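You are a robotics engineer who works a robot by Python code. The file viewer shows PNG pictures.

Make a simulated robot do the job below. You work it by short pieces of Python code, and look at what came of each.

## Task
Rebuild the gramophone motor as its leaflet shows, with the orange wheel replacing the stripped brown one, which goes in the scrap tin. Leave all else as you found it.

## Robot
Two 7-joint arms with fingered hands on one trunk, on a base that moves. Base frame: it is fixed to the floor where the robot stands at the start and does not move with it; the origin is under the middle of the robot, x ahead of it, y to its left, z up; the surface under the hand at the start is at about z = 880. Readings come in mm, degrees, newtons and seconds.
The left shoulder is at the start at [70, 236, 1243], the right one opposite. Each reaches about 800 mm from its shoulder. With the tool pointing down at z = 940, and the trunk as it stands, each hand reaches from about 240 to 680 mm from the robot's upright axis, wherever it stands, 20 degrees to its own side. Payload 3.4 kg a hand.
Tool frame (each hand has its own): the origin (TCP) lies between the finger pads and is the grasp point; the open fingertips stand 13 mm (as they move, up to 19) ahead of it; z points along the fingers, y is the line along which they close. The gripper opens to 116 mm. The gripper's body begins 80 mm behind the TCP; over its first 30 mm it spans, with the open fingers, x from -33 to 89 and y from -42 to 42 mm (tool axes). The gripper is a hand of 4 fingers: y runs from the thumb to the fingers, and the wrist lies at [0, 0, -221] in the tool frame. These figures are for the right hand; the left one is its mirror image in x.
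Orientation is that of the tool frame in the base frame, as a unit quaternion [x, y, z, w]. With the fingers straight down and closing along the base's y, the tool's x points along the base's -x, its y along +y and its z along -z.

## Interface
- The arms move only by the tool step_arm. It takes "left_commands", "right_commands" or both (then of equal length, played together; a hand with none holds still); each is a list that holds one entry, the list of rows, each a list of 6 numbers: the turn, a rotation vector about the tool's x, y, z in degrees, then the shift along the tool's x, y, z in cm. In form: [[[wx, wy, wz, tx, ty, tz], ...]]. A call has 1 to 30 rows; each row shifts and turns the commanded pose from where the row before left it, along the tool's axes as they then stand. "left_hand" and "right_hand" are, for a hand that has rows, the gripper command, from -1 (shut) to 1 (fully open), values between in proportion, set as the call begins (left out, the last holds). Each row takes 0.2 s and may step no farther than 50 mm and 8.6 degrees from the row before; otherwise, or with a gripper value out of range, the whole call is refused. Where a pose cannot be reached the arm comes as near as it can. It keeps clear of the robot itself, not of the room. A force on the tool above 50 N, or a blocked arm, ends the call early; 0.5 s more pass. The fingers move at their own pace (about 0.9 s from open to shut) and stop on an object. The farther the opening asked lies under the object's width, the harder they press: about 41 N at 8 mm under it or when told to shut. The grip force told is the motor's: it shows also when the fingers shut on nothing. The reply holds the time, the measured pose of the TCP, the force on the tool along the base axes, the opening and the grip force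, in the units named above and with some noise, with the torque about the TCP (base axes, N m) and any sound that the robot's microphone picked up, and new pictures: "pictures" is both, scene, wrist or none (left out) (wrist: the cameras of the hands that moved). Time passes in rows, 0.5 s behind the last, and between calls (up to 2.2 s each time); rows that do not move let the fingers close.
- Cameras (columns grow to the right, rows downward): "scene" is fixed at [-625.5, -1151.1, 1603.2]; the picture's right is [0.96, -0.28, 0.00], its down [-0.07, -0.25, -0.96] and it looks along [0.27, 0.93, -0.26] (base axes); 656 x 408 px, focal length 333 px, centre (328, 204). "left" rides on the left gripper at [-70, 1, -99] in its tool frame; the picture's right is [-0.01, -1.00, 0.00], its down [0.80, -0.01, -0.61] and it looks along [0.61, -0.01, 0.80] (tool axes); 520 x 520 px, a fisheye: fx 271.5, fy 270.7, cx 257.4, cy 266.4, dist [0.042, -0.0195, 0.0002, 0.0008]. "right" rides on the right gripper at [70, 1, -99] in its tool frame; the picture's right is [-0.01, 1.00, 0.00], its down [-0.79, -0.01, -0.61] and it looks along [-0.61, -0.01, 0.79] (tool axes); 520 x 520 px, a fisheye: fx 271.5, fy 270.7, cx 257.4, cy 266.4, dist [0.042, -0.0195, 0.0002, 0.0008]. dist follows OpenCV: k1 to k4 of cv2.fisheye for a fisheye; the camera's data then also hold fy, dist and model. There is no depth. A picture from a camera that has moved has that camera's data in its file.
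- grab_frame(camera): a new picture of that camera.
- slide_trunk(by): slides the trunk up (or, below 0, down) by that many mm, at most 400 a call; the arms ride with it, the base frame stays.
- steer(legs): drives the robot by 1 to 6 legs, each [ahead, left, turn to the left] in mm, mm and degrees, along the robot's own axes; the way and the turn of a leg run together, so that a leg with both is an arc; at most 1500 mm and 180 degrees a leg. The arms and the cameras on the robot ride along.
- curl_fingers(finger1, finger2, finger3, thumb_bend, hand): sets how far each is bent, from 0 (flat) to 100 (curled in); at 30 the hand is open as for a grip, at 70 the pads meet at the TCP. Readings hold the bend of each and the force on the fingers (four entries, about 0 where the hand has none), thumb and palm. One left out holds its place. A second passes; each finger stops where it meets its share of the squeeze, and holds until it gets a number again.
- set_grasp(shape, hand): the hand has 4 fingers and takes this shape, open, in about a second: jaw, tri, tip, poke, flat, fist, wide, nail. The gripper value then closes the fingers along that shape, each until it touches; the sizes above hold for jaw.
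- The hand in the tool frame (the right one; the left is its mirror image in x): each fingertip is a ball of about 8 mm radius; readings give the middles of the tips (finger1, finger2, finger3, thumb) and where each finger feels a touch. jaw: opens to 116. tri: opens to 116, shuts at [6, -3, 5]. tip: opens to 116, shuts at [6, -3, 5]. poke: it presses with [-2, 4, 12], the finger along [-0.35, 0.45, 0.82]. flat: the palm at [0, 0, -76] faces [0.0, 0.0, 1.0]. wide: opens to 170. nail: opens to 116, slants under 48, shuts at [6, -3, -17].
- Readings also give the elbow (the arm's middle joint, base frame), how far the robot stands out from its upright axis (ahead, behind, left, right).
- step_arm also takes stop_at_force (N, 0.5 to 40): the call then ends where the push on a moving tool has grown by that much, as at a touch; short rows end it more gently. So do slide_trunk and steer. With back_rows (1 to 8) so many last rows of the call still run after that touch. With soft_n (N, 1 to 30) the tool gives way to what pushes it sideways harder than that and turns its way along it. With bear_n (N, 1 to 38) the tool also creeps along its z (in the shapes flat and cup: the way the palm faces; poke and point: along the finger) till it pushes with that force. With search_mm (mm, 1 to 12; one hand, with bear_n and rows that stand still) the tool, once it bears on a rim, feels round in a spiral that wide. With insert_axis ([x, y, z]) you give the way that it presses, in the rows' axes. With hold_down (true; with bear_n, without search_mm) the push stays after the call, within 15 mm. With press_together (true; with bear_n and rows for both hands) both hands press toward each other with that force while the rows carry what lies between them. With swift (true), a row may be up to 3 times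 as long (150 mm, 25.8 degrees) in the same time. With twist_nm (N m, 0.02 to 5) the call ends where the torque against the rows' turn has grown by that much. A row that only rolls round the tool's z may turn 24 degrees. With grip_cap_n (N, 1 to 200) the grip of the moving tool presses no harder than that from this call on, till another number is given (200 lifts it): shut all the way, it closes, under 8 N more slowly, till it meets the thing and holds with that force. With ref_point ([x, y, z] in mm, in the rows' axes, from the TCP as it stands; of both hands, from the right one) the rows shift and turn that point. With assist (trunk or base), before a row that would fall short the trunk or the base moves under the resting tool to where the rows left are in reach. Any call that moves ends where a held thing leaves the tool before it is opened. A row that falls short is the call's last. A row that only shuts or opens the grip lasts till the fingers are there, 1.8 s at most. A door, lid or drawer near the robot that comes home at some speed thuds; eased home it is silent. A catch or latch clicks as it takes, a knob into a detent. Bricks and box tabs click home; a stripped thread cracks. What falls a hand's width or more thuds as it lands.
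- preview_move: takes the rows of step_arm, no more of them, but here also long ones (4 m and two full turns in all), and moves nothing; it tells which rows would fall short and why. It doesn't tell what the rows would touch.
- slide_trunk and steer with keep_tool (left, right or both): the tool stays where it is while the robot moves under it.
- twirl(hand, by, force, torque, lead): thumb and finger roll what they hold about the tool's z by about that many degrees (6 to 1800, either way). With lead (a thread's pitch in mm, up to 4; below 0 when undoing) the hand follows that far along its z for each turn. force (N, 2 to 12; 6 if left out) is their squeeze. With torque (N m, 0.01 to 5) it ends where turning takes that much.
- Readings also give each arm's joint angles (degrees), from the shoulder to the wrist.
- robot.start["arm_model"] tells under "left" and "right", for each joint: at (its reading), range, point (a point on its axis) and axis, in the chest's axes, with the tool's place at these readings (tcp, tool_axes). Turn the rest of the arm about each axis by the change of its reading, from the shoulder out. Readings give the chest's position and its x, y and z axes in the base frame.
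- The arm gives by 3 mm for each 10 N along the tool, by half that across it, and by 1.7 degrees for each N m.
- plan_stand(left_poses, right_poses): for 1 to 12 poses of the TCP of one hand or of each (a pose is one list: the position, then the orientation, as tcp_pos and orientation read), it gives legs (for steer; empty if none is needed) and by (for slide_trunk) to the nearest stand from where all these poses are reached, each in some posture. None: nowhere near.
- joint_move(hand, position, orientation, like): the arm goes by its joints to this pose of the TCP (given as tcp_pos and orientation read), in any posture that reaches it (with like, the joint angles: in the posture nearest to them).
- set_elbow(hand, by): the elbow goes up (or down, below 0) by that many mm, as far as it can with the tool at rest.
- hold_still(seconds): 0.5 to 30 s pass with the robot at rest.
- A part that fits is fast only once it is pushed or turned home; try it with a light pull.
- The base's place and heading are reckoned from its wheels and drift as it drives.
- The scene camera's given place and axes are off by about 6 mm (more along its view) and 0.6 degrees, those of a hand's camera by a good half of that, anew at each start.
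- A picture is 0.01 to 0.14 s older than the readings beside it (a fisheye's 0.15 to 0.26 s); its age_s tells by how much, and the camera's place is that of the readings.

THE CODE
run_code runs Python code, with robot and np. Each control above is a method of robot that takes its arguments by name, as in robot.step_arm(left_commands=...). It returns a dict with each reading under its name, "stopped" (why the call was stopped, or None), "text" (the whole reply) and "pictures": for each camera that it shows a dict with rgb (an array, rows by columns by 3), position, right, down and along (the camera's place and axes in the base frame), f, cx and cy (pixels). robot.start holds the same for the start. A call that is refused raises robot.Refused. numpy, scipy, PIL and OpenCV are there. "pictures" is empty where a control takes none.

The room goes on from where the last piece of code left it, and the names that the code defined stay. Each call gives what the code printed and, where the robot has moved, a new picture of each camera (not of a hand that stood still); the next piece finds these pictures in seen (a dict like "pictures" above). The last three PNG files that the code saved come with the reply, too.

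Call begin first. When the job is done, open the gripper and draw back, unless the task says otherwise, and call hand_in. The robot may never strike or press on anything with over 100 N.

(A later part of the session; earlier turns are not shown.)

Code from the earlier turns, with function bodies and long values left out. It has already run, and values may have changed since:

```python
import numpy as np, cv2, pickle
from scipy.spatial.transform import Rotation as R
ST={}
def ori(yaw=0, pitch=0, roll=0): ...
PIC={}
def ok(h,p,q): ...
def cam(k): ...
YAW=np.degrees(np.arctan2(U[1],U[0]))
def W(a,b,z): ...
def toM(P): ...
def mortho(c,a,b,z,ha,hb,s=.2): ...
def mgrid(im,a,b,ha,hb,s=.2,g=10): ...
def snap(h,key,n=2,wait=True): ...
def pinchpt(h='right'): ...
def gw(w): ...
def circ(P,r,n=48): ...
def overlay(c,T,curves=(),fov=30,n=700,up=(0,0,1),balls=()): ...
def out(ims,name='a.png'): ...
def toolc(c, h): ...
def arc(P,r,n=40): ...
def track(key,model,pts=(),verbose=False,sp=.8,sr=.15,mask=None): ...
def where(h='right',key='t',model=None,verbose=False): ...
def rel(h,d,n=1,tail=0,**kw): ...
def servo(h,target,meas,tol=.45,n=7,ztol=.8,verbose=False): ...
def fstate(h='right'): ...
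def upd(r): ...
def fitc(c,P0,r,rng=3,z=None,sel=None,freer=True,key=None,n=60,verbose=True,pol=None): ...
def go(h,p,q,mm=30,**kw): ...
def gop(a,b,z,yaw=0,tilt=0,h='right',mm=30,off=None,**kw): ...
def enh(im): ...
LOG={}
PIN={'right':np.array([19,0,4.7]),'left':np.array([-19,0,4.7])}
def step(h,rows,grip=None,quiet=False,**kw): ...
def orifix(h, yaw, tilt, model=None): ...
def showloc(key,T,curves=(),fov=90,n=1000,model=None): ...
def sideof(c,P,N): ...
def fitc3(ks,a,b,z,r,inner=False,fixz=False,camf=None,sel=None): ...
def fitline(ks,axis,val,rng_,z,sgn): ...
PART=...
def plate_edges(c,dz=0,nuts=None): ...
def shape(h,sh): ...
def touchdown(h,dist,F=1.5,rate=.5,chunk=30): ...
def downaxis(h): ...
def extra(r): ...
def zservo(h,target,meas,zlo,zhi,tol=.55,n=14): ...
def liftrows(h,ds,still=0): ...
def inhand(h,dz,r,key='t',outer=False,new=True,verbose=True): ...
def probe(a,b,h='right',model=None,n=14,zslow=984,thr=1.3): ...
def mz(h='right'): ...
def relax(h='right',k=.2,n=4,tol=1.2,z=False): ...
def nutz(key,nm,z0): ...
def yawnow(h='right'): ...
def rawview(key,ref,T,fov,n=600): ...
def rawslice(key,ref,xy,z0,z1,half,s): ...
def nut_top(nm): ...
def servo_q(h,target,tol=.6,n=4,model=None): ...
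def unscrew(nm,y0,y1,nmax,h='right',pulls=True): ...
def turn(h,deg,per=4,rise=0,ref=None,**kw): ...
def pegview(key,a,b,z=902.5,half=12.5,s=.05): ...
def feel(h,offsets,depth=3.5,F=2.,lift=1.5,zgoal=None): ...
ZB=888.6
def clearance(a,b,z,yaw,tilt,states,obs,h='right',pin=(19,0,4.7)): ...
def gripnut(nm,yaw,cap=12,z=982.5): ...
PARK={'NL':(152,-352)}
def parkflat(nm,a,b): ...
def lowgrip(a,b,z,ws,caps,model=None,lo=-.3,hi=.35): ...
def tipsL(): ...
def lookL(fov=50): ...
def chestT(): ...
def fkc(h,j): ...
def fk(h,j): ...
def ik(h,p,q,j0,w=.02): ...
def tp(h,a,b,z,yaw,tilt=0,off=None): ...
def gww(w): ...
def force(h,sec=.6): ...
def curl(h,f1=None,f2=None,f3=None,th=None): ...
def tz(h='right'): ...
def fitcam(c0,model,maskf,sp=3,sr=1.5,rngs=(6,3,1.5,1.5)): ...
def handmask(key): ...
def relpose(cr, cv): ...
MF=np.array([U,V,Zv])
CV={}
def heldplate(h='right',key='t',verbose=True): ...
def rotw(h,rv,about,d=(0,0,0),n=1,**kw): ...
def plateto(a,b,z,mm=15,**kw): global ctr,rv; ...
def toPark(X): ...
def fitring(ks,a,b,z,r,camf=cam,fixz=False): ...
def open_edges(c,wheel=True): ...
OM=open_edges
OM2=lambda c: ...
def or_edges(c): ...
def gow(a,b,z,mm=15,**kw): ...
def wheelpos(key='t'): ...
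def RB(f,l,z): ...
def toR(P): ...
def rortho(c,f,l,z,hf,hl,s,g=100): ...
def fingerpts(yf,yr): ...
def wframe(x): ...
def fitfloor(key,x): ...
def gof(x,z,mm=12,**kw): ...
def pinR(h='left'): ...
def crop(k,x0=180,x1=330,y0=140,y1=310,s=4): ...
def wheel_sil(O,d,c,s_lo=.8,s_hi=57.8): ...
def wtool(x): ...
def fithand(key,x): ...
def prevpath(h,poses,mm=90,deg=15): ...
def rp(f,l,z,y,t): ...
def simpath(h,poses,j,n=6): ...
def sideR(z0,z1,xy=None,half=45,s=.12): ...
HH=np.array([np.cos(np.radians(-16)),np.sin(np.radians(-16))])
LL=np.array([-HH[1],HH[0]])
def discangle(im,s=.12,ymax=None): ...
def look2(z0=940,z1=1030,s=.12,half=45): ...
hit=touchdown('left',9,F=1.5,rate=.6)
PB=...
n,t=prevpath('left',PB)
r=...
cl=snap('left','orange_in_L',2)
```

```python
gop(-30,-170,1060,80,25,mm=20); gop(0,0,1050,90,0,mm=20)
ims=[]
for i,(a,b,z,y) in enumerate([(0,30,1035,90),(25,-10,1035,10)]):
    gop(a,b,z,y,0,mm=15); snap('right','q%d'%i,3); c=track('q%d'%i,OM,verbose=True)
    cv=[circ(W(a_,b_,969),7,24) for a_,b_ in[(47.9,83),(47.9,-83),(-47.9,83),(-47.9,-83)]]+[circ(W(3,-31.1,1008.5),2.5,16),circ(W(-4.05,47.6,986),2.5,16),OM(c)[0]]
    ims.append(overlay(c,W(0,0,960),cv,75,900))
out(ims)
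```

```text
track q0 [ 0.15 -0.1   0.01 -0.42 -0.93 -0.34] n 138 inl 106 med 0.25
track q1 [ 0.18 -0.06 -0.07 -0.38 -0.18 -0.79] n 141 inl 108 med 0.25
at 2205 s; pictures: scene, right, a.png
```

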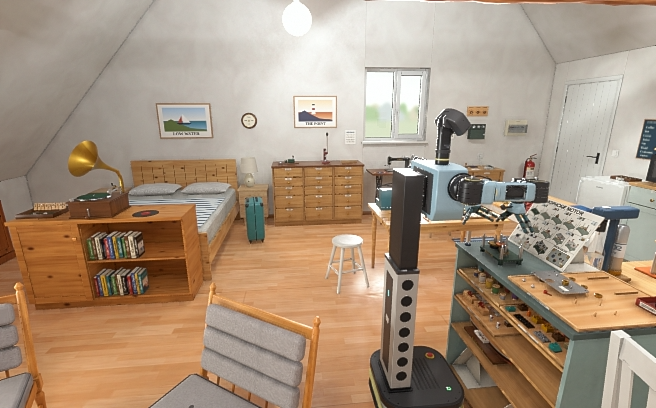

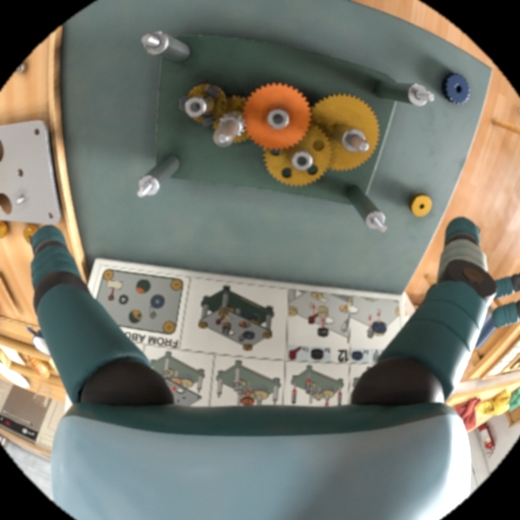

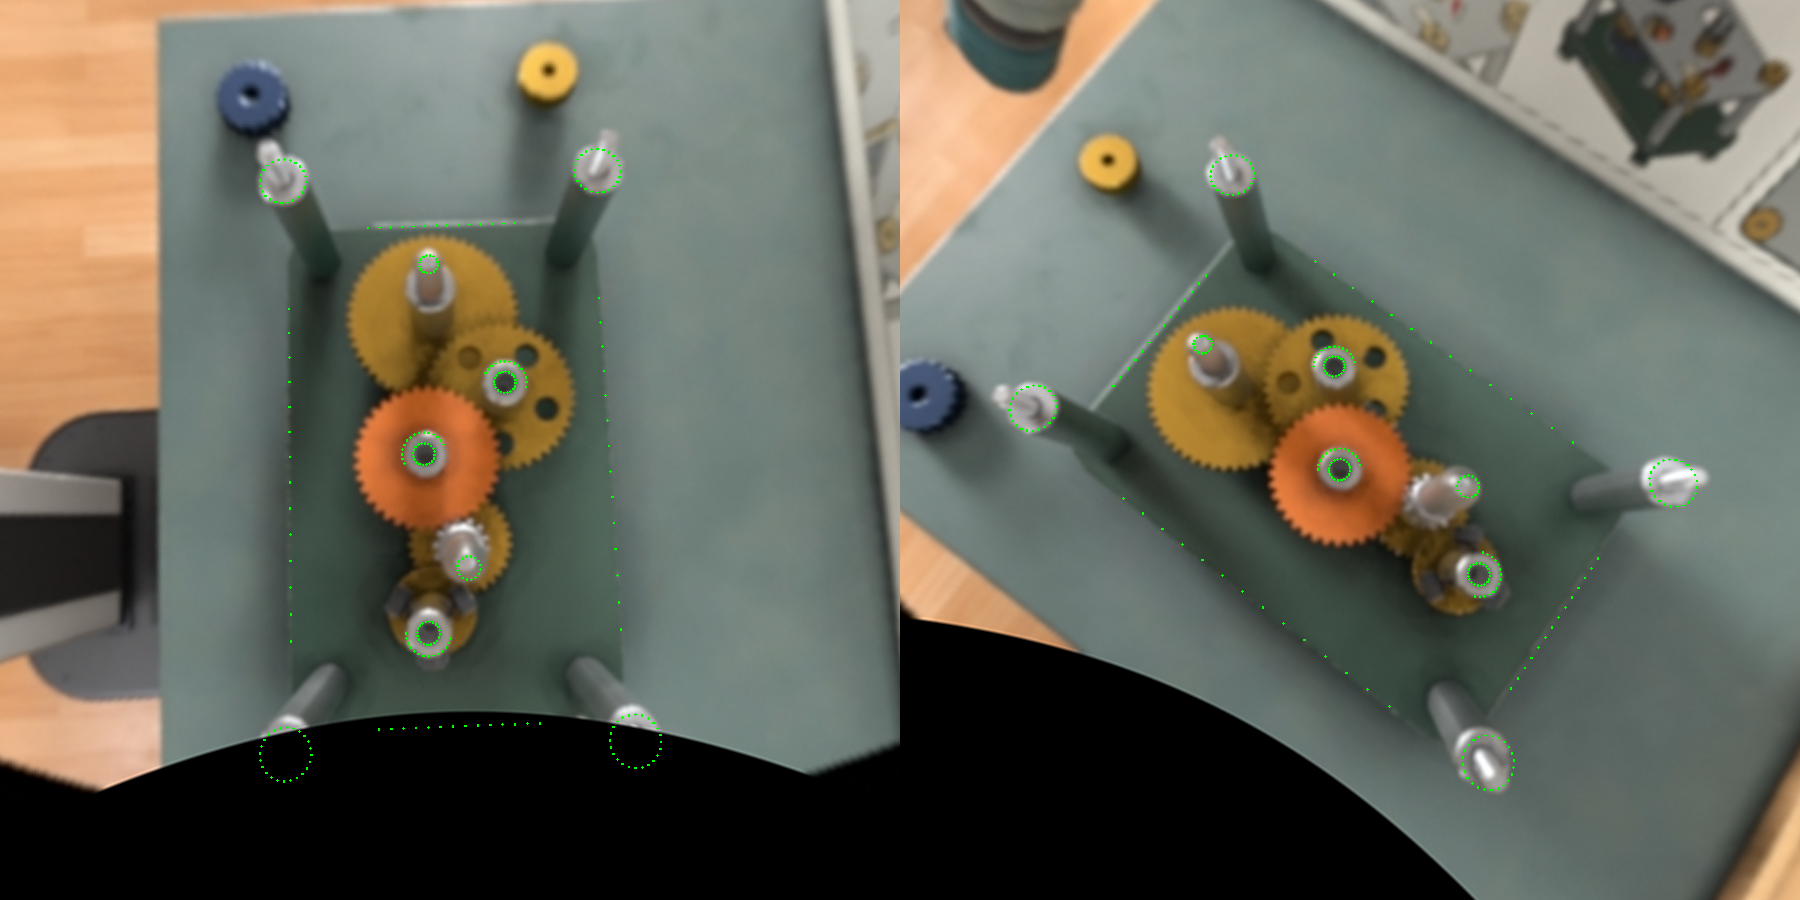

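```python
shape('right','jaw'); PIN['right']=np.array([0,0,4.7]); step('right',[[0]*6],quiet=True,grip_cap_n=12)
ctrP,rvP=LOG['plate_parked']; Rp=R.from_rotvec(np.radians(rvP)@MF)
def fromPark(c):
    d=dict(c); d['position']=Rp.inv().apply(c['position']-W(*ctrP))+W(0,0,973)
    for k in('right','down','along'): d[k]=Rp.inv().apply(c[k])
    return d
def whereP(verbose=False):
    cr=snap('right','t',1); cv,st=fitcam(fromPark(cr),plate_edges,handmask('t'),sp=1.5,sr=.4); CV['right']=cv; PIC['t']['loc']=cv
    p,q=toolc(cv,'right')
    if verbose: print(st,np.degrees((ori(YAW+83,0).inv()*q).as_rotvec()))
    return toM(p+q.apply(PIN['right']))
PG=(-22,-9.1); off=np.array([ctrP[0],ctrP[1],ctrP[2]-973])
gop(0,-150,1070,60,0); gop(PG[0]+off[0],PG[1]+off[1],1050,83,0)
curl('right',41,38,40,0); upd(robot.hold_still(seconds=.8)); curl('right',41,38,40,0); print(ST['right_fingertips'])
gop(PG[0]+off[0],PG[1]+off[1],995+off[2],83.3,0,mm=15); print(whereP(True))
e=servo('right',(*PG,985),whereP,tol=.6,n=2); print(whereP(True))
r=rel('right',(0,0,-17),9,stop_at_force=2)
if not r['stopped']: e=servo('right',(*PG,964.4),whereP,tol=.6,n=3,ztol=.6); print(force('right'))
fstate(); c=CV['right']; P,_=plate_edges(c); out([overlay(c,W(0,-10,973),[P[handmask('t')(c,P)]],110,800)])
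```

```text
[[19.8, 51.3, 5.4], [-19.2, 55.2, 5.8], [-19.1, -52.1, 4.8], [18.0, -92.0, -11.5]]
(163, 146, 0.19) [ 0.3   0.45 -0.3 ]
[-23.04 -11.17 996.5 ]
servo right 1 err [-0.34 -0.22 -0.32]
(161, 157, 0.13) [ 0.14  0.36 -0.36]
[-21.61  -8.91 985.29]
servo right 1 err [ 0.41  0.16 -0.13]
[-0.26  0.06  0.56]
  w 128.5 g 0.1 ff [0.1, 0.1, 0.0, 0.1, 0.0, 0.0] tips [[18.8, 50.3, 5.6], [-19.2, 55.2, 5.8], [-19.1, -52.1, 4.8], [18.0, -92.0, -11.5]] {}
at 2224 s; pictures: scene, right, a.png
```

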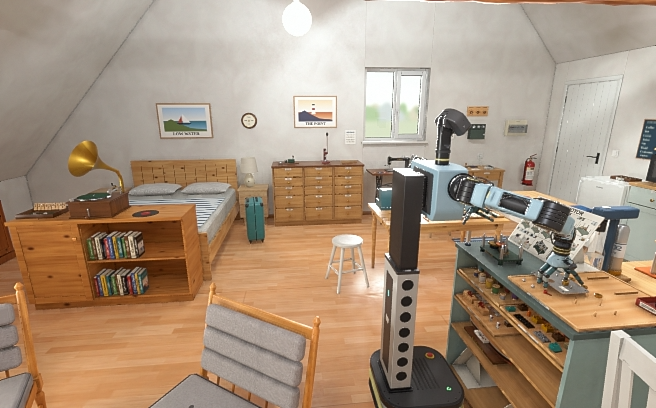

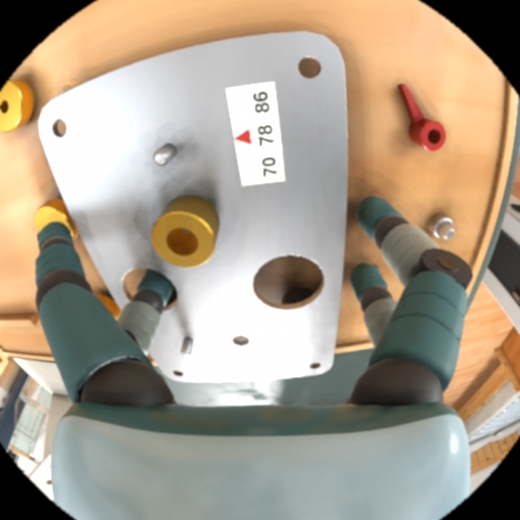

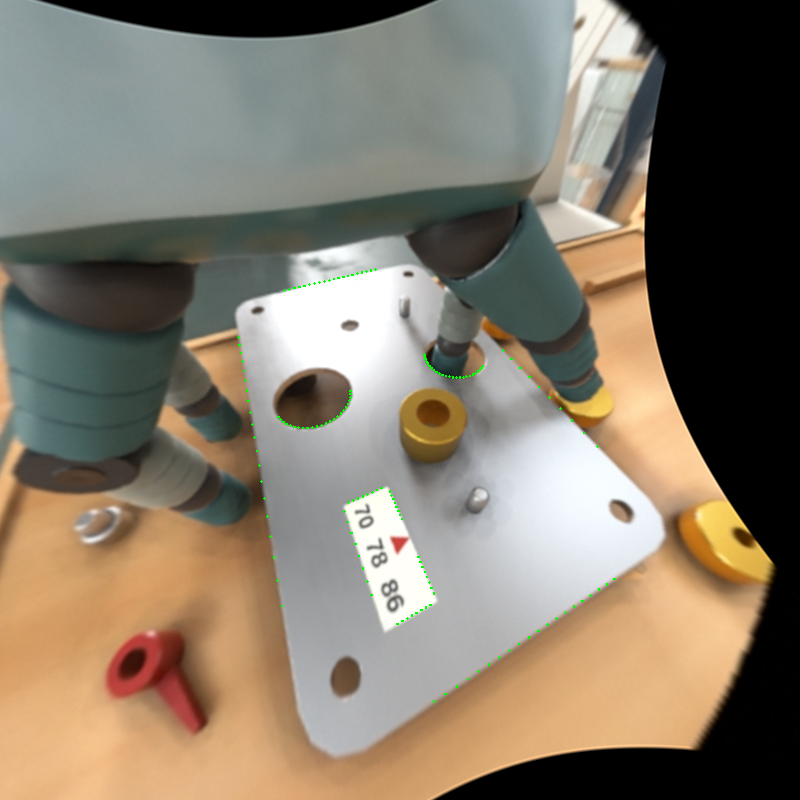

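```python
curl('right',45,42,43); print(ST['right_bend'],force('right')); fstate()
curl('right',47.5,45,49); print(ST['right_bend'],force('right')); fstate()
step('right',[[0]*6],quiet=True,grip_cap_n=28)
curl('right',48.5,46,52); print(ST['right_bend'],force('right')); fstate()
ff=ST['right_finger forces']
if min(ff[:3])>2.5:
    rel('right',(0,0,8),4); print(force('right'),tz()); ctr,rv=heldplate()
    print(force('right',6),tz(),ST['right_finger forces']); ctr,rv=heldplate()
```

```text
[45.0, 42.0, 44.0, 1.0] [0.44 0.17 0.19]
  w 122.9 g 0.7 ff [0.0, 0.3, 0.2, 0.0, 0.1, 0.0] tips [[19.0, 45.1, 5.0], [-19.5, 49.1, 5.4], [-18.8, -46.9, 4.8], [18.0, -92.0, -11.5]] {'right_touch': [None, [-19.1, 41.1, 0.7], None, None]}
[47.0, 44.0, 43.0, 1.0] [-0.26  0.14 -0.29]
  w 118.7 g 6.1 ff [2.3, 3.6, 5.4, 0.0, 0.0, 0.0] tips [[19.3, 40.8, 4.8], [-18.6, 45.2, 4.2], [-19.1, -46.5, 4.3], [18.0, -92.0, -11.5]] {'right_touch': [[17.8, 34.6, 0.0], [-18.8, 40.4, 0.0], [-18.2, -42.2, 0.9], None]}
[49.0, 46.0, 42.0, 1.0] [-0.45 -0.07  0.02]
  w 116.3 g 11.0 ff [4.8, 6.4, 10.8, 0.1, 0.1, 0.0] tips [[19.1, 38.3, 4.7], [-18.7, 43.5, 4.7], [-18.9, -48.2, 4.5], [18.0, -92.0, -11.5]] {'right_touch': [[17.6, 33.0, -0.7], [-19.4, 38.2, 0.5], [-17.5, -43.9, 1.3], None]}
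[ 0.12  0.32 -2.96] [0.2, -1.8, 0.5]
plate centre [  69.94 -314.96  915.74] rot(a,b,z) [1.57 1.1  1.19] (142, 126, 0.17)
[ 0.08 -0.06 -2.53] [-1.0, -1.1, 1.1] [4.8, 6.1, 11.1, 0.0, 0.0, 0.0]
plate centre [  69.95 -314.96  915.79] rot(a,b,z) [1.62 1.15 1.2 ] (142, 128, 0.13)
at 2238 s; pictures: scene, right
```

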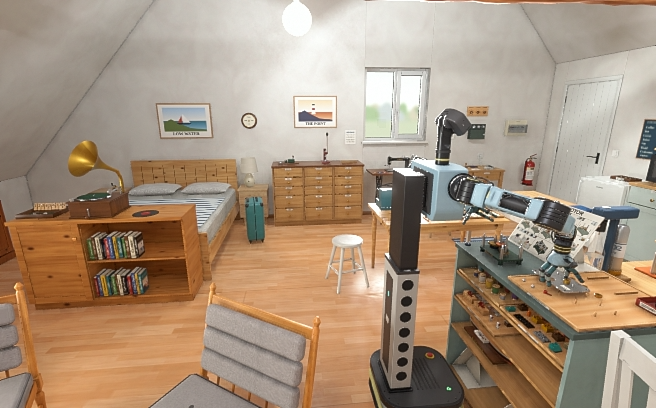

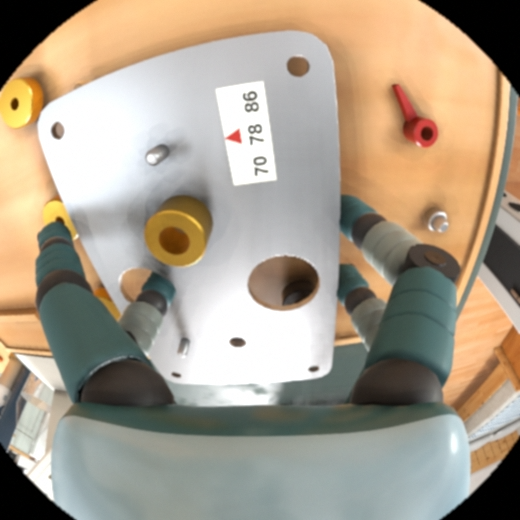

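```python
def platefix(a,b,z,rot=(.1,.2,.1),n=2,tol=.7,**kw):
    global ctr,rv
    for i in range(n+1):
        ctr,rv=heldplate(verbose=False); d=np.array([a,b,z])-ctr; e=np.array(rot)-rv
        if i==n or (np.hypot(d[0],d[1])<tol and abs(d[2])<1.5 and abs(e).max()<.25): break
        g=1 if np.linalg.norm(d)>2.5 else .7
        r=rotw('right',e*(e.__abs__()>.15)*.9,W(*ctr),d*g,n=max(1,int(np.ceil(np.linalg.norm(d)/10))),**kw)
        if r['stopped']: break
    print('plate',ctr,rv,tz())
platefix(68,-314,1050,n=1)
rel('right',(-67,314,0),20); platefix(.5,.6,1045,n=2); platefix(.5,.6,1019,n=3,stop_at_force=2)
def lookP():
    cl=snap('left','tl',2,wait=False); c=CV['right']
    Rr,f=relpose(cam('t'),c)
    out([overlay(cam('t'),f(W(-47.9,-83,973)),(),30,500),overlay(cam('t'),f(W(47.9,-83,973)),(),30,500),cv2.resize(overlay(cl,W(0,0,990),(),42,900)[200:700],(900,500))])
lookP()
```

```text
plate [  69.6  -315.17 1052.8 ] [0.64 0.95 0.31] [-0.3, -1.2, 2.4]
plate [  -0.23    1.63 1043.35] [ 0.57  0.14 -0.21] [0.5, -1.5, 2.2]
plate [   0.16    0.36 1017.56] [ 0.39  0.38 -0.09] [-0.6, -1.6, 2.1]
at 2255 s; pictures: scene, right, a.png
```

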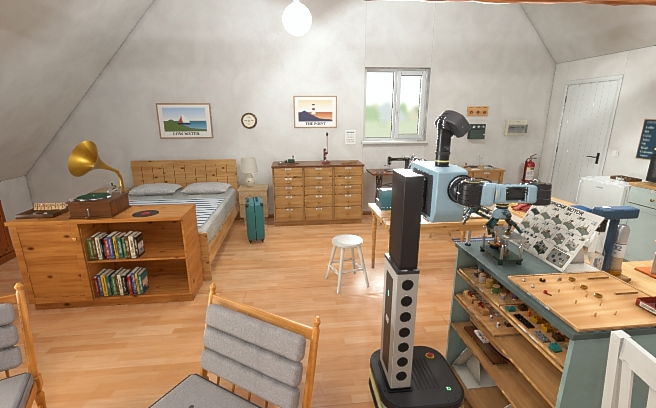

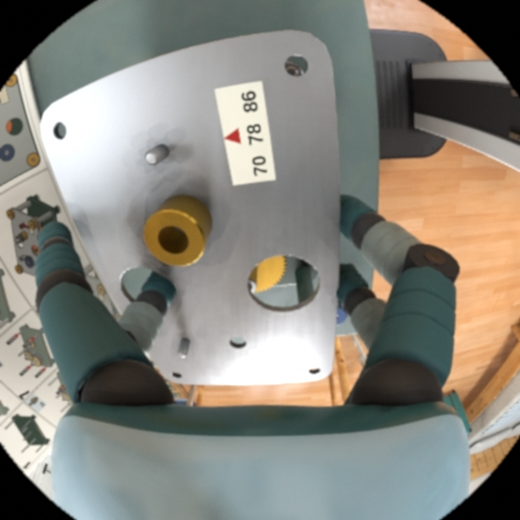

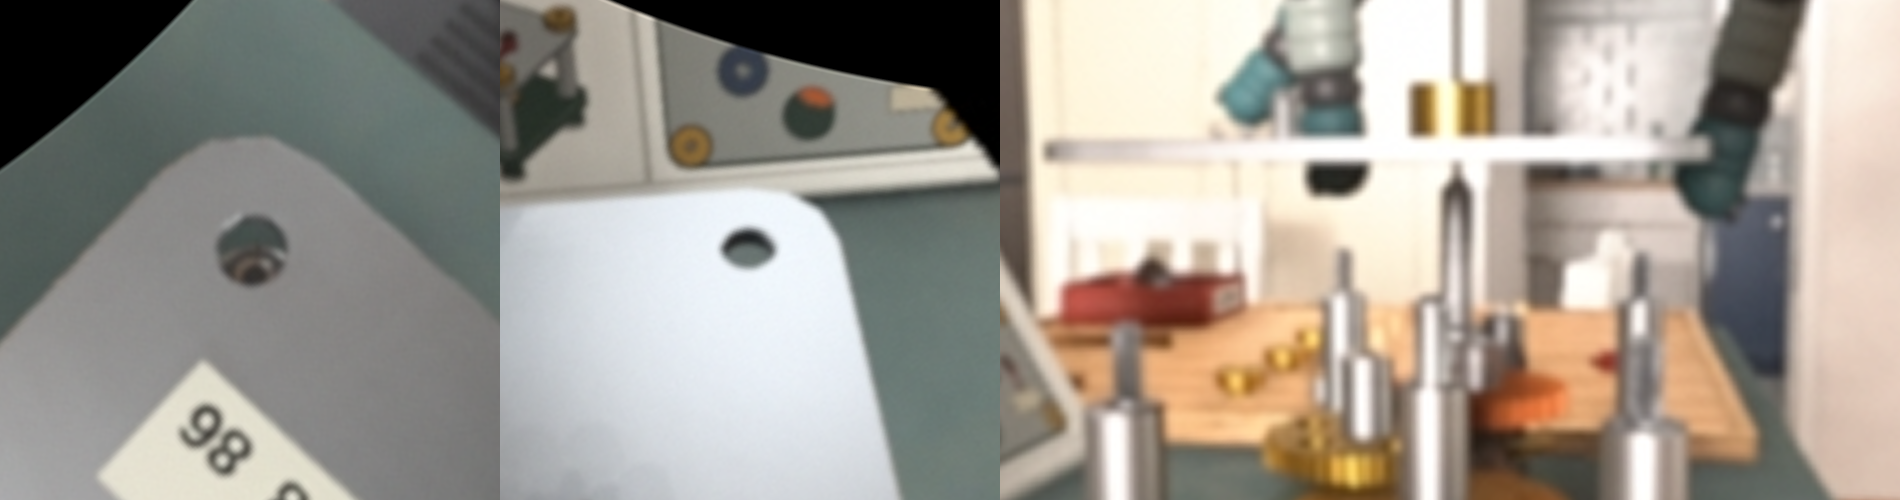

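```python
rotw('right',(-.2,-.15,.15),W(*ctr),(-1.1,0,0))
hit=touchdown('right',13,F=1.5,rate=.8); print(hit,force('right')); ctr,rv=heldplate()
if not hit:
    hit=touchdown('right',12,F=1.5,rate=.8); print(hit,force('right')); ctr,rv=heldplate()
lookP(); print(tz())
```

```text
False [-0.28  0.05 -2.65]
plate centre [   0.57   -0.13 1003.71] rot(a,b,z) [ 0.18  0.11 -0.11] (143, 131, 0.19)
False [-0.1   0.23 -2.5 ]
plate centre [  0.91  -0.16 992.3 ] rot(a,b,z) [ 0.21  0.05 -0.18] (143, 138, 0.21)
[-0.7, -1.5, 2.2]
at 2265 s; pictures: scene, right, a.png
```

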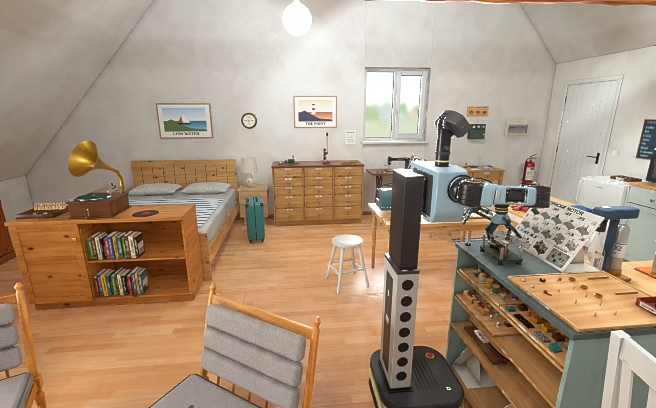

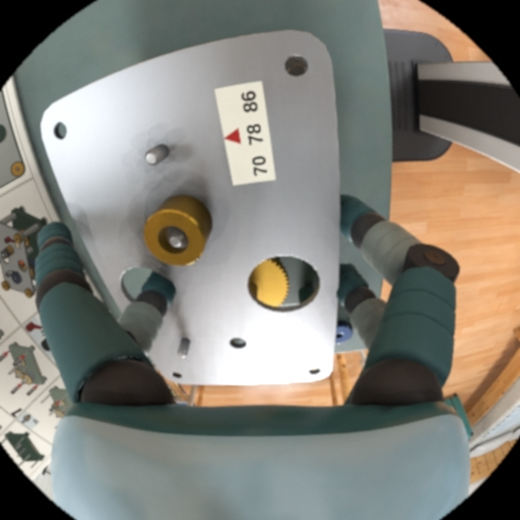

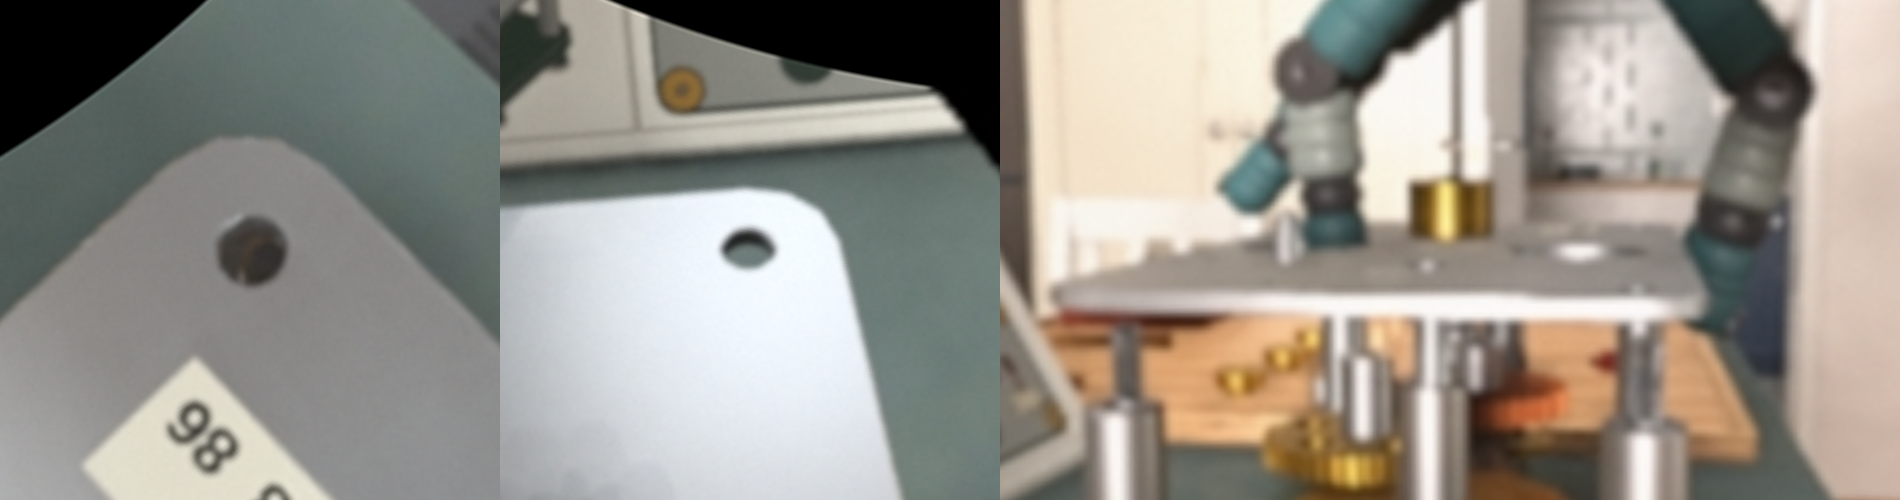

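```python
rotw('right',(0,.1,.3),W(3,-31,990),(-.6,.5,0))
hit=touchdown('right',9,F=1.5,rate=.5); print(hit,force('right'),ST['right_moment']); ctr,rv=heldplate()
if not hit:
    print(relax('right',k=.2,tol=.7,n=2))
    hit=touchdown('right',13,F=2,rate=.5); print(hit,force('right'),ST['right_moment']); ctr,rv=heldplate()
lookP(); print(tz())
```

```text
STOP: stopped in row 18 (right hand): the force on the tool changed by as much as was asked; the commanded pose now 
True [ 0.09  1.71 -1.42] [-0.01, 0.03, -0.03]
plate centre [  0.32  -1.9  984.56] rot(a,b,z) [-1.66  0.33  0.21] (143, 133, 0.21)
[-1.8, -2.4, 2.6]
at 2271 s; pictures: scene, right, a.png
```

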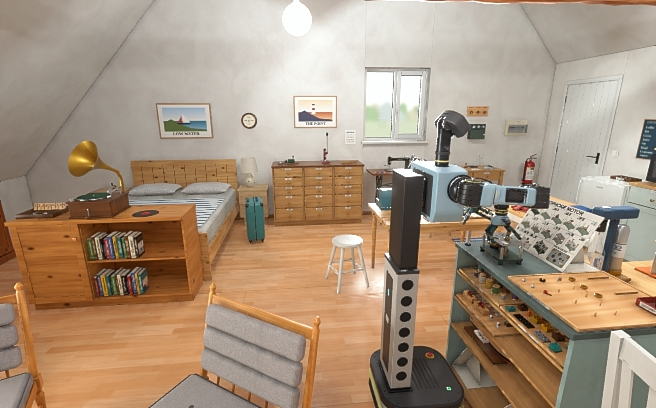

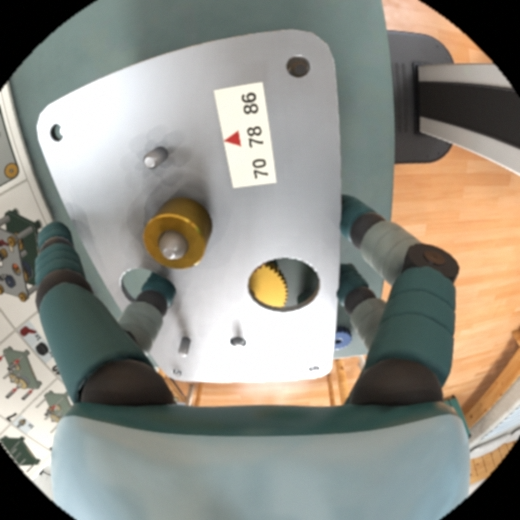

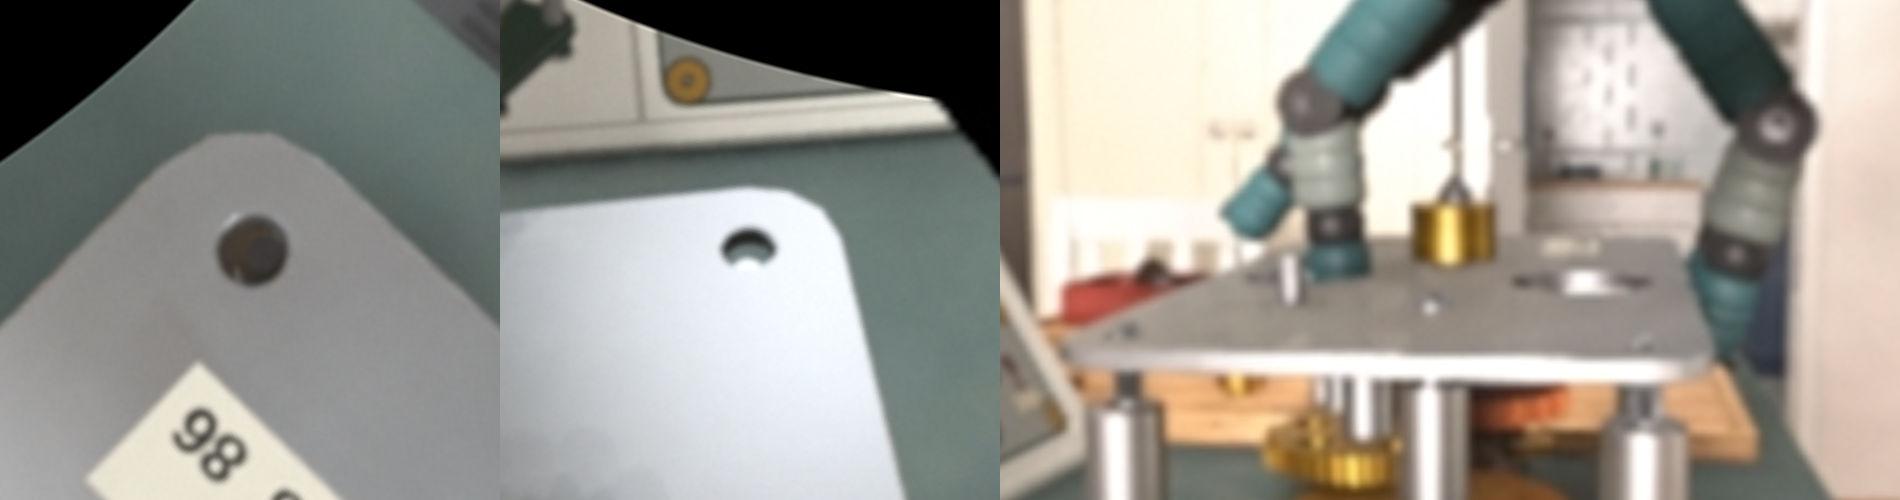

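```python
rel('right',(0,1.2,0),2); print(force('right'),ST['right_moment']); ctr,rv=heldplate()
print(relax('right',k=.3,tol=.6,n=3)); ctr,rv=heldplate()
hit=touchdown('right',4,F=1.5,rate=.5); print(hit,force('right'),ST['right_moment']); ctr,rv=heldplate()
lookP(); print(tz())
```

```text
[-0.29  0.77 -1.76] [-0.01, 0.03, -0.03]
plate centre [  0.33  -1.98 984.55] rot(a,b,z) [-1.6   0.31  0.21] (144, 134, 0.18)
[-1.4   0.36 -1.76]
plate centre [ -0.39   0.9  984.77] rot(a,b,z) [-1.36  1.14  0.47] (145, 138, 0.18)
False [-0.    0.17 -2.02] [-0.06, 0.07, -0.02]
plate centre [ -1.1   -0.33 979.36] rot(a,b,z) [-1.31  1.36  0.33] (145, 132, 0.17)
[-2.3, -2.5, 1.1]
at 2279 s; pictures: scene, right, a.png
```

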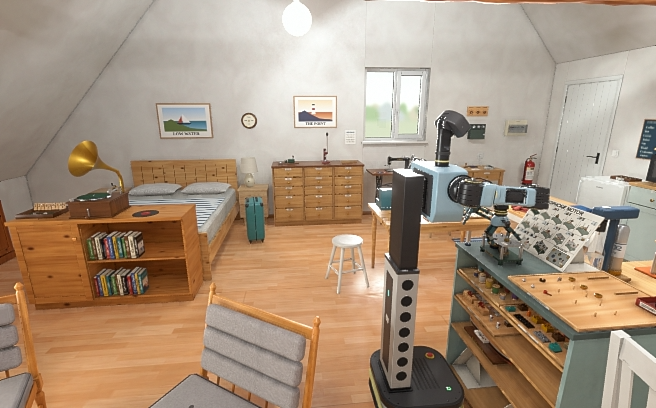

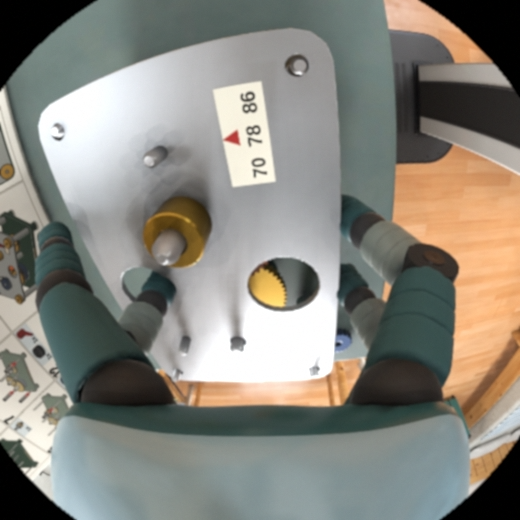

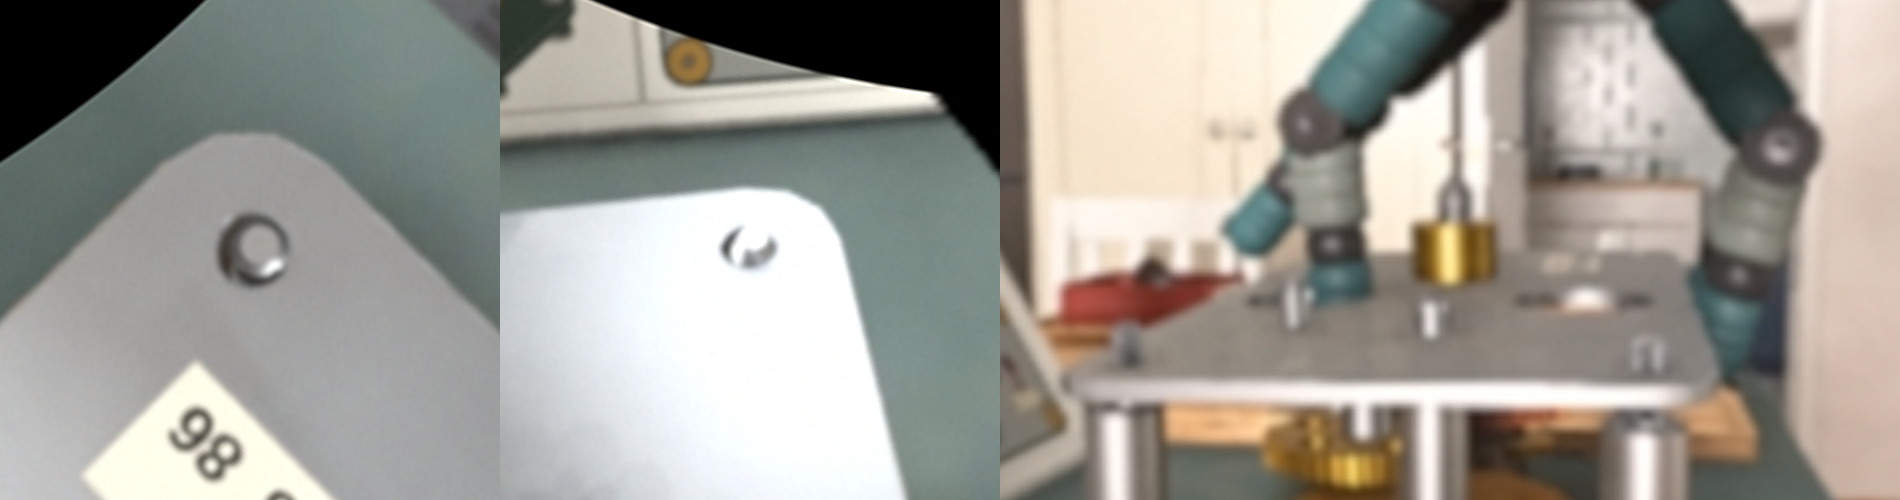

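```python
rotw('right',(1.2,-1.1,-.1),W(*ctr),n=2); print(relax('right',k=.25,tol=.7,n=2)); ctr,rv=heldplate()
hit=touchdown('right',9,F=2.2,rate=.5); print(hit,force('right'),ST['right_moment']); ctr,rv=heldplate()
for i in range(3):
    F=force('right',.5)
    if F[2]>-.6: break
    rel('right',(0,0,-.6))
print(force('right')); ctr,rv=heldplate()
if ctr[2]<975:
    curl('right',45,42,41); curl('right',41,38,39.5); print(force('right')); fstate()
    r=rel('right',(0,0,22),11,stop_at_force=2)
    if not r['stopped']: rel('right',(0,0,45),3)
    P,q=where('right',verbose=True)
cl=snap('left','tl',2,wait=False); out([overlay(cam('plate_seated_L'),W(0,0,975),(),40,800),overlay(cl,W(0,0,975),(),40,800)])
```

```text
[-0.13  0.33 -2.63]
plate centre [  0.82  -1.23 978.6 ] rot(a,b,z) [-0.29  0.11  0.36] (145, 135, 0.16)
  STOP: stopped in row 17 (right hand): the force on the tool changed by as much as was asked; the commanded pose now 
True [-0.26  0.08 -0.83] [0.02, 0.02, -0.03]
plate centre [ -0.84   0.11 973.96] rot(a,b,z) [0.01 0.02 0.21] (141, 131, 0.15)
[-2.37 -0.62  0.44]
plate centre [ -0.65   0.08 973.93] rot(a,b,z) [-0.12  0.03  0.07] (143, 138, 0.18)
[-0.09  0.32  0.26]
  w 128.0 g 0.0 ff [0.0, 0.0, 0.0, 0.0, 0.0, 0.0] tips [[18.5, 50.7, 3.4], [-19.7, 53.8, 3.8], [-19.2, -53.5, 4.6], [18.0, -92.0, -11.5]] {}
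track t [-0.   -0.07 -0.06  0.55  0.46  0.41] n 164 inl 164 med 0.10
at 2296 s; pictures: scene, right, a.png
```

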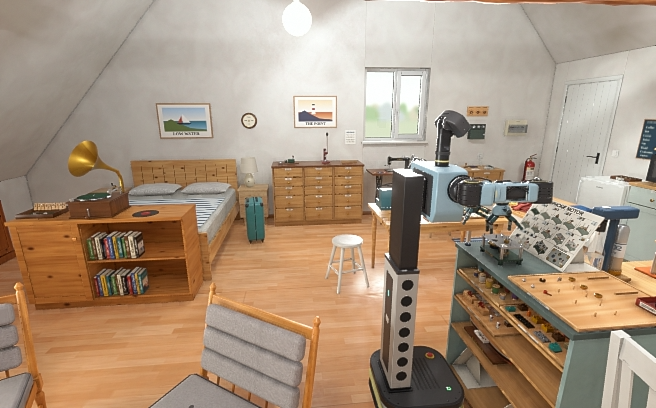

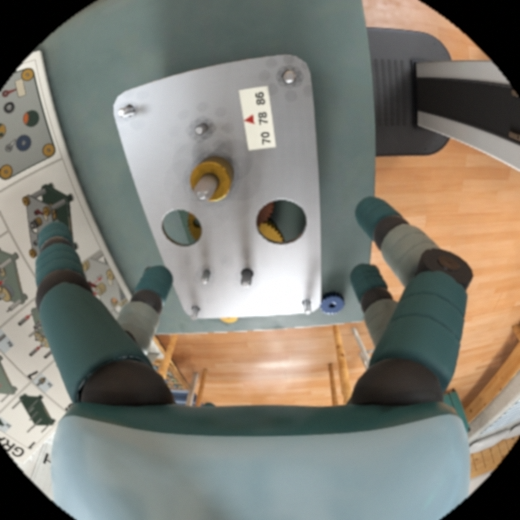

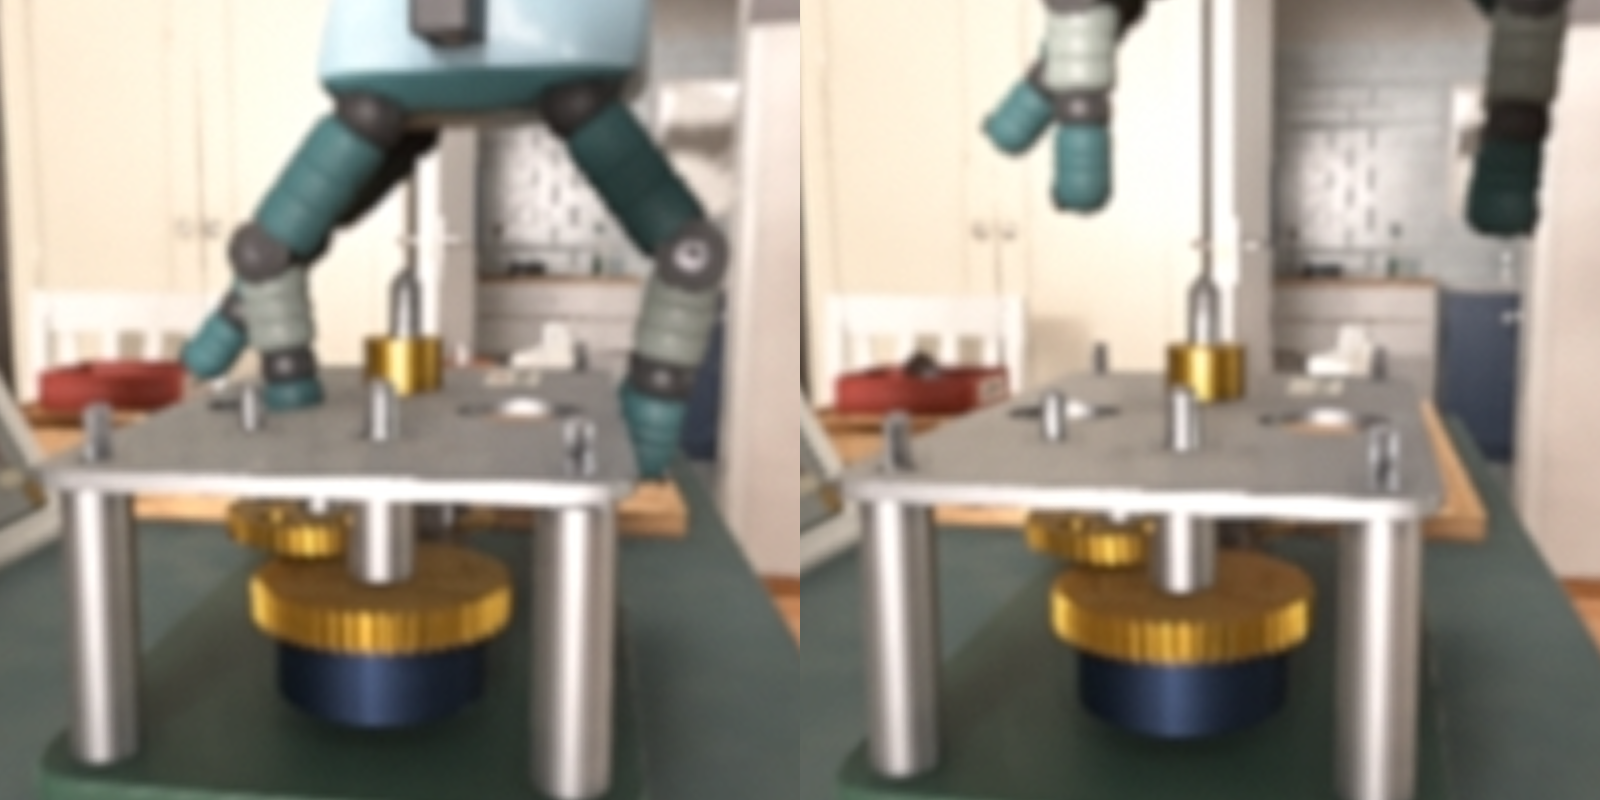

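```python
shape('right','tip'); step('right',[[0]*6],grip=gw(50),quiet=True,grip_cap_n=6); ON=set()
ims=[]
for nm,y,dx in(('NR',90,0),('FR',90,0),('NL',235,0),('FL',215,0)):
    a,b=PART[nm]; hd=np.array([np.cos(np.radians(y)),np.sin(np.radians(y))])
    if abs(y-yawnow())>5: turn('right',y-yawnow(),8,world=True)
    p,q=tp('right',*(np.array([a,b])+42*hd),1028,y,0)
    if not ok('right',p,q): continue
    go('right',p,q,mm=20); snap('right','s'+nm,3); c=track('s'+nm,plate_edges,verbose=True); print(toM(c['position'])[:2]-[a,b])
    ims.append(mgrid(mortho(c,a,b,984,8,8,.04),a,b,8,8,.04,2))
out(ims)
```

```text
track sNR [-0.01 -0.15  0.05  1.39  1.17  0.18] n 129 inl 127 med 0.13
[-0.04 -6.  ]
track sFR [ 0.02  0.04  0.02 -0.04 -0.18 -0.7 ] n 127 inl 126 med 0.09
[ 0.33 -7.5 ]
track sNL [-0.04 -0.12  0.    1.04 -0.34  1.53] n 101 inl 98 med 0.12
[2.29 4.6 ]
track sFL [-0.05 -0.04  0.09  0.3  -1.19 -0.07] n 97 inl 92 med 0.10
[3.83 4.08]
at 2313 s; pictures: scene, right, a.png
```

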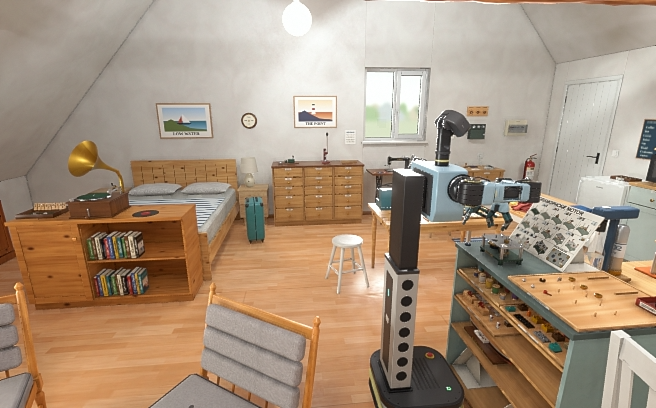

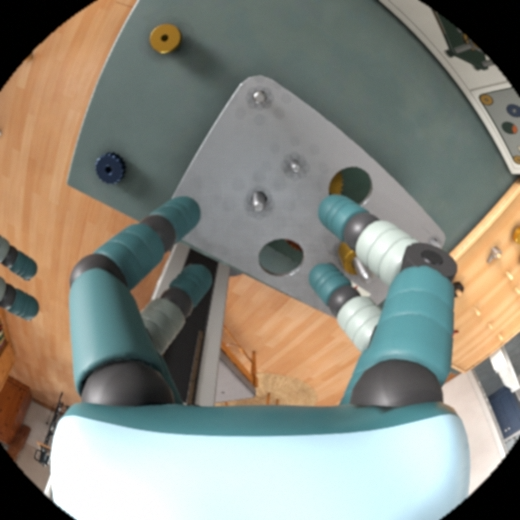

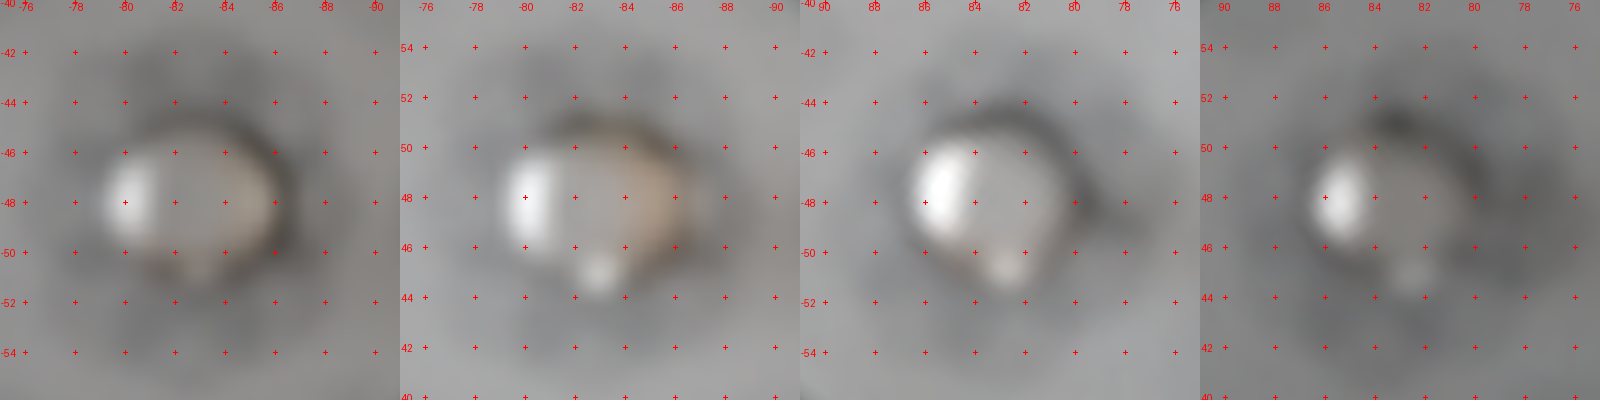

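```python
PART.update(NR=(-48.05,-82.7),FR=(47.75,-82.75),NL=(-47.95,83.2),FL=(47.8,83.15)); PIN['right']=np.array([19,0,4.7])
def ringmodel(pos,z,ri=3.12,ro=12.85):
    def f(c):
        P,T,N=arc(W(*pos,z),ri,24); P2,T2,N2=arc(W(*pos,z),ro,48); m=sideof(c,P2,N2)<-.03
        return np.vstack([P,P2[m]]),np.vstack([T,T2[m]])
    return f
def picknut(h,nm,zb,yaw=0):
    zt=zb+12.4; step(h,[[0]*6],grip=gw(35),quiet=True,grip_cap_n=6)
    gop(*PARK[nm],1040,yaw,0,h=h); gop(*PARK[nm],zt+22,yaw,0,h=h,mm=20)
    c=snap(h,'t',1); Ph,rh=fitc(c,W(*PARK[nm],zt),3.1,rng=5); pos=tuple(toM(Ph)[:2]); M=ringmodel(pos,zt)
    servo_q(h,(*pos,zt+1.5),n=2,tol=.6,model=M)
    P=probe(*pos,h=h,model=M,n=12,zslow=zt-2,thr=1.2)
    if P is None: print('no touch'); return False
    zg=P[2]+1.3; rel(h,(0,0,1.2))
    zservo(h,(*pos,zg),lambda:where(h,model=M)[0],zg-.35,zg+.35,tol=.6,n=6)
    for w,cp in((26,6),(15,8)):
        step(h,[[0]*6]*2,grip=gw(w),quiet=True,grip_cap_n=cp)
        if ST[h+'_contact_force'][2]>4: print('nails on the board'); fstate(h); return False
    fstate(h); ff=ST[h+'_finger forces']
    if min(ff[0],ff[4])<3: return False
    rel(h,(0,0,6),1); force(h,2); print('held',tz(h)); return len(tz(h))==2 and max(tz(h))<6.2
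gop(0,-100,1050,120,0); turn('right',-120,8,world=True)
okk=picknut('right','NR',ZB); print(okk)
inhand('right',2.8,3.12); out([overlay(cam('t'),W(*pinchpt()),(),45,700)])
```

```text
fitc [ 152.74 -420.8   901.  ] r 3.13 n 60 med 0.03
    [ 152.6  -420.52  902.39] 0.3
    [ 152.68 -420.17  899.96] 0.7
    [ 152.53 -420.84  898.86] -0.6
    [ 152.38 -420.6   898.42] 0.8
    [ 152.34 -420.61  898.23] 0.2
    [ 152.27 -420.15  897.87] 1.0
    [ 152.37 -421.36  897.89] 6.0
zservo 4 [ 152.96 -420.58  899.06] Fz -0.7
  w 18.7 g 8.3 ff [7.8, 0.0, 0.0, 0.0, 7.9, 0.0] tips [[18.8, 18.8, 3.6], [-18.4, 6.7, -0.2], [-18.9, -6.5, 0.7], [19.1, -18.3, 5.6]] {'right_touch': [[17.2, 13.6, 4.3], None, None, [18.9, -12.1, 4.9]]}
held [5.0, 5.3]
True
inhand [19.45  0.33  1.9 ] r 3.31 offset from pinch (a,b) [-0.46  0.33]
at 2349 s; pictures: scene, right, a.png
```

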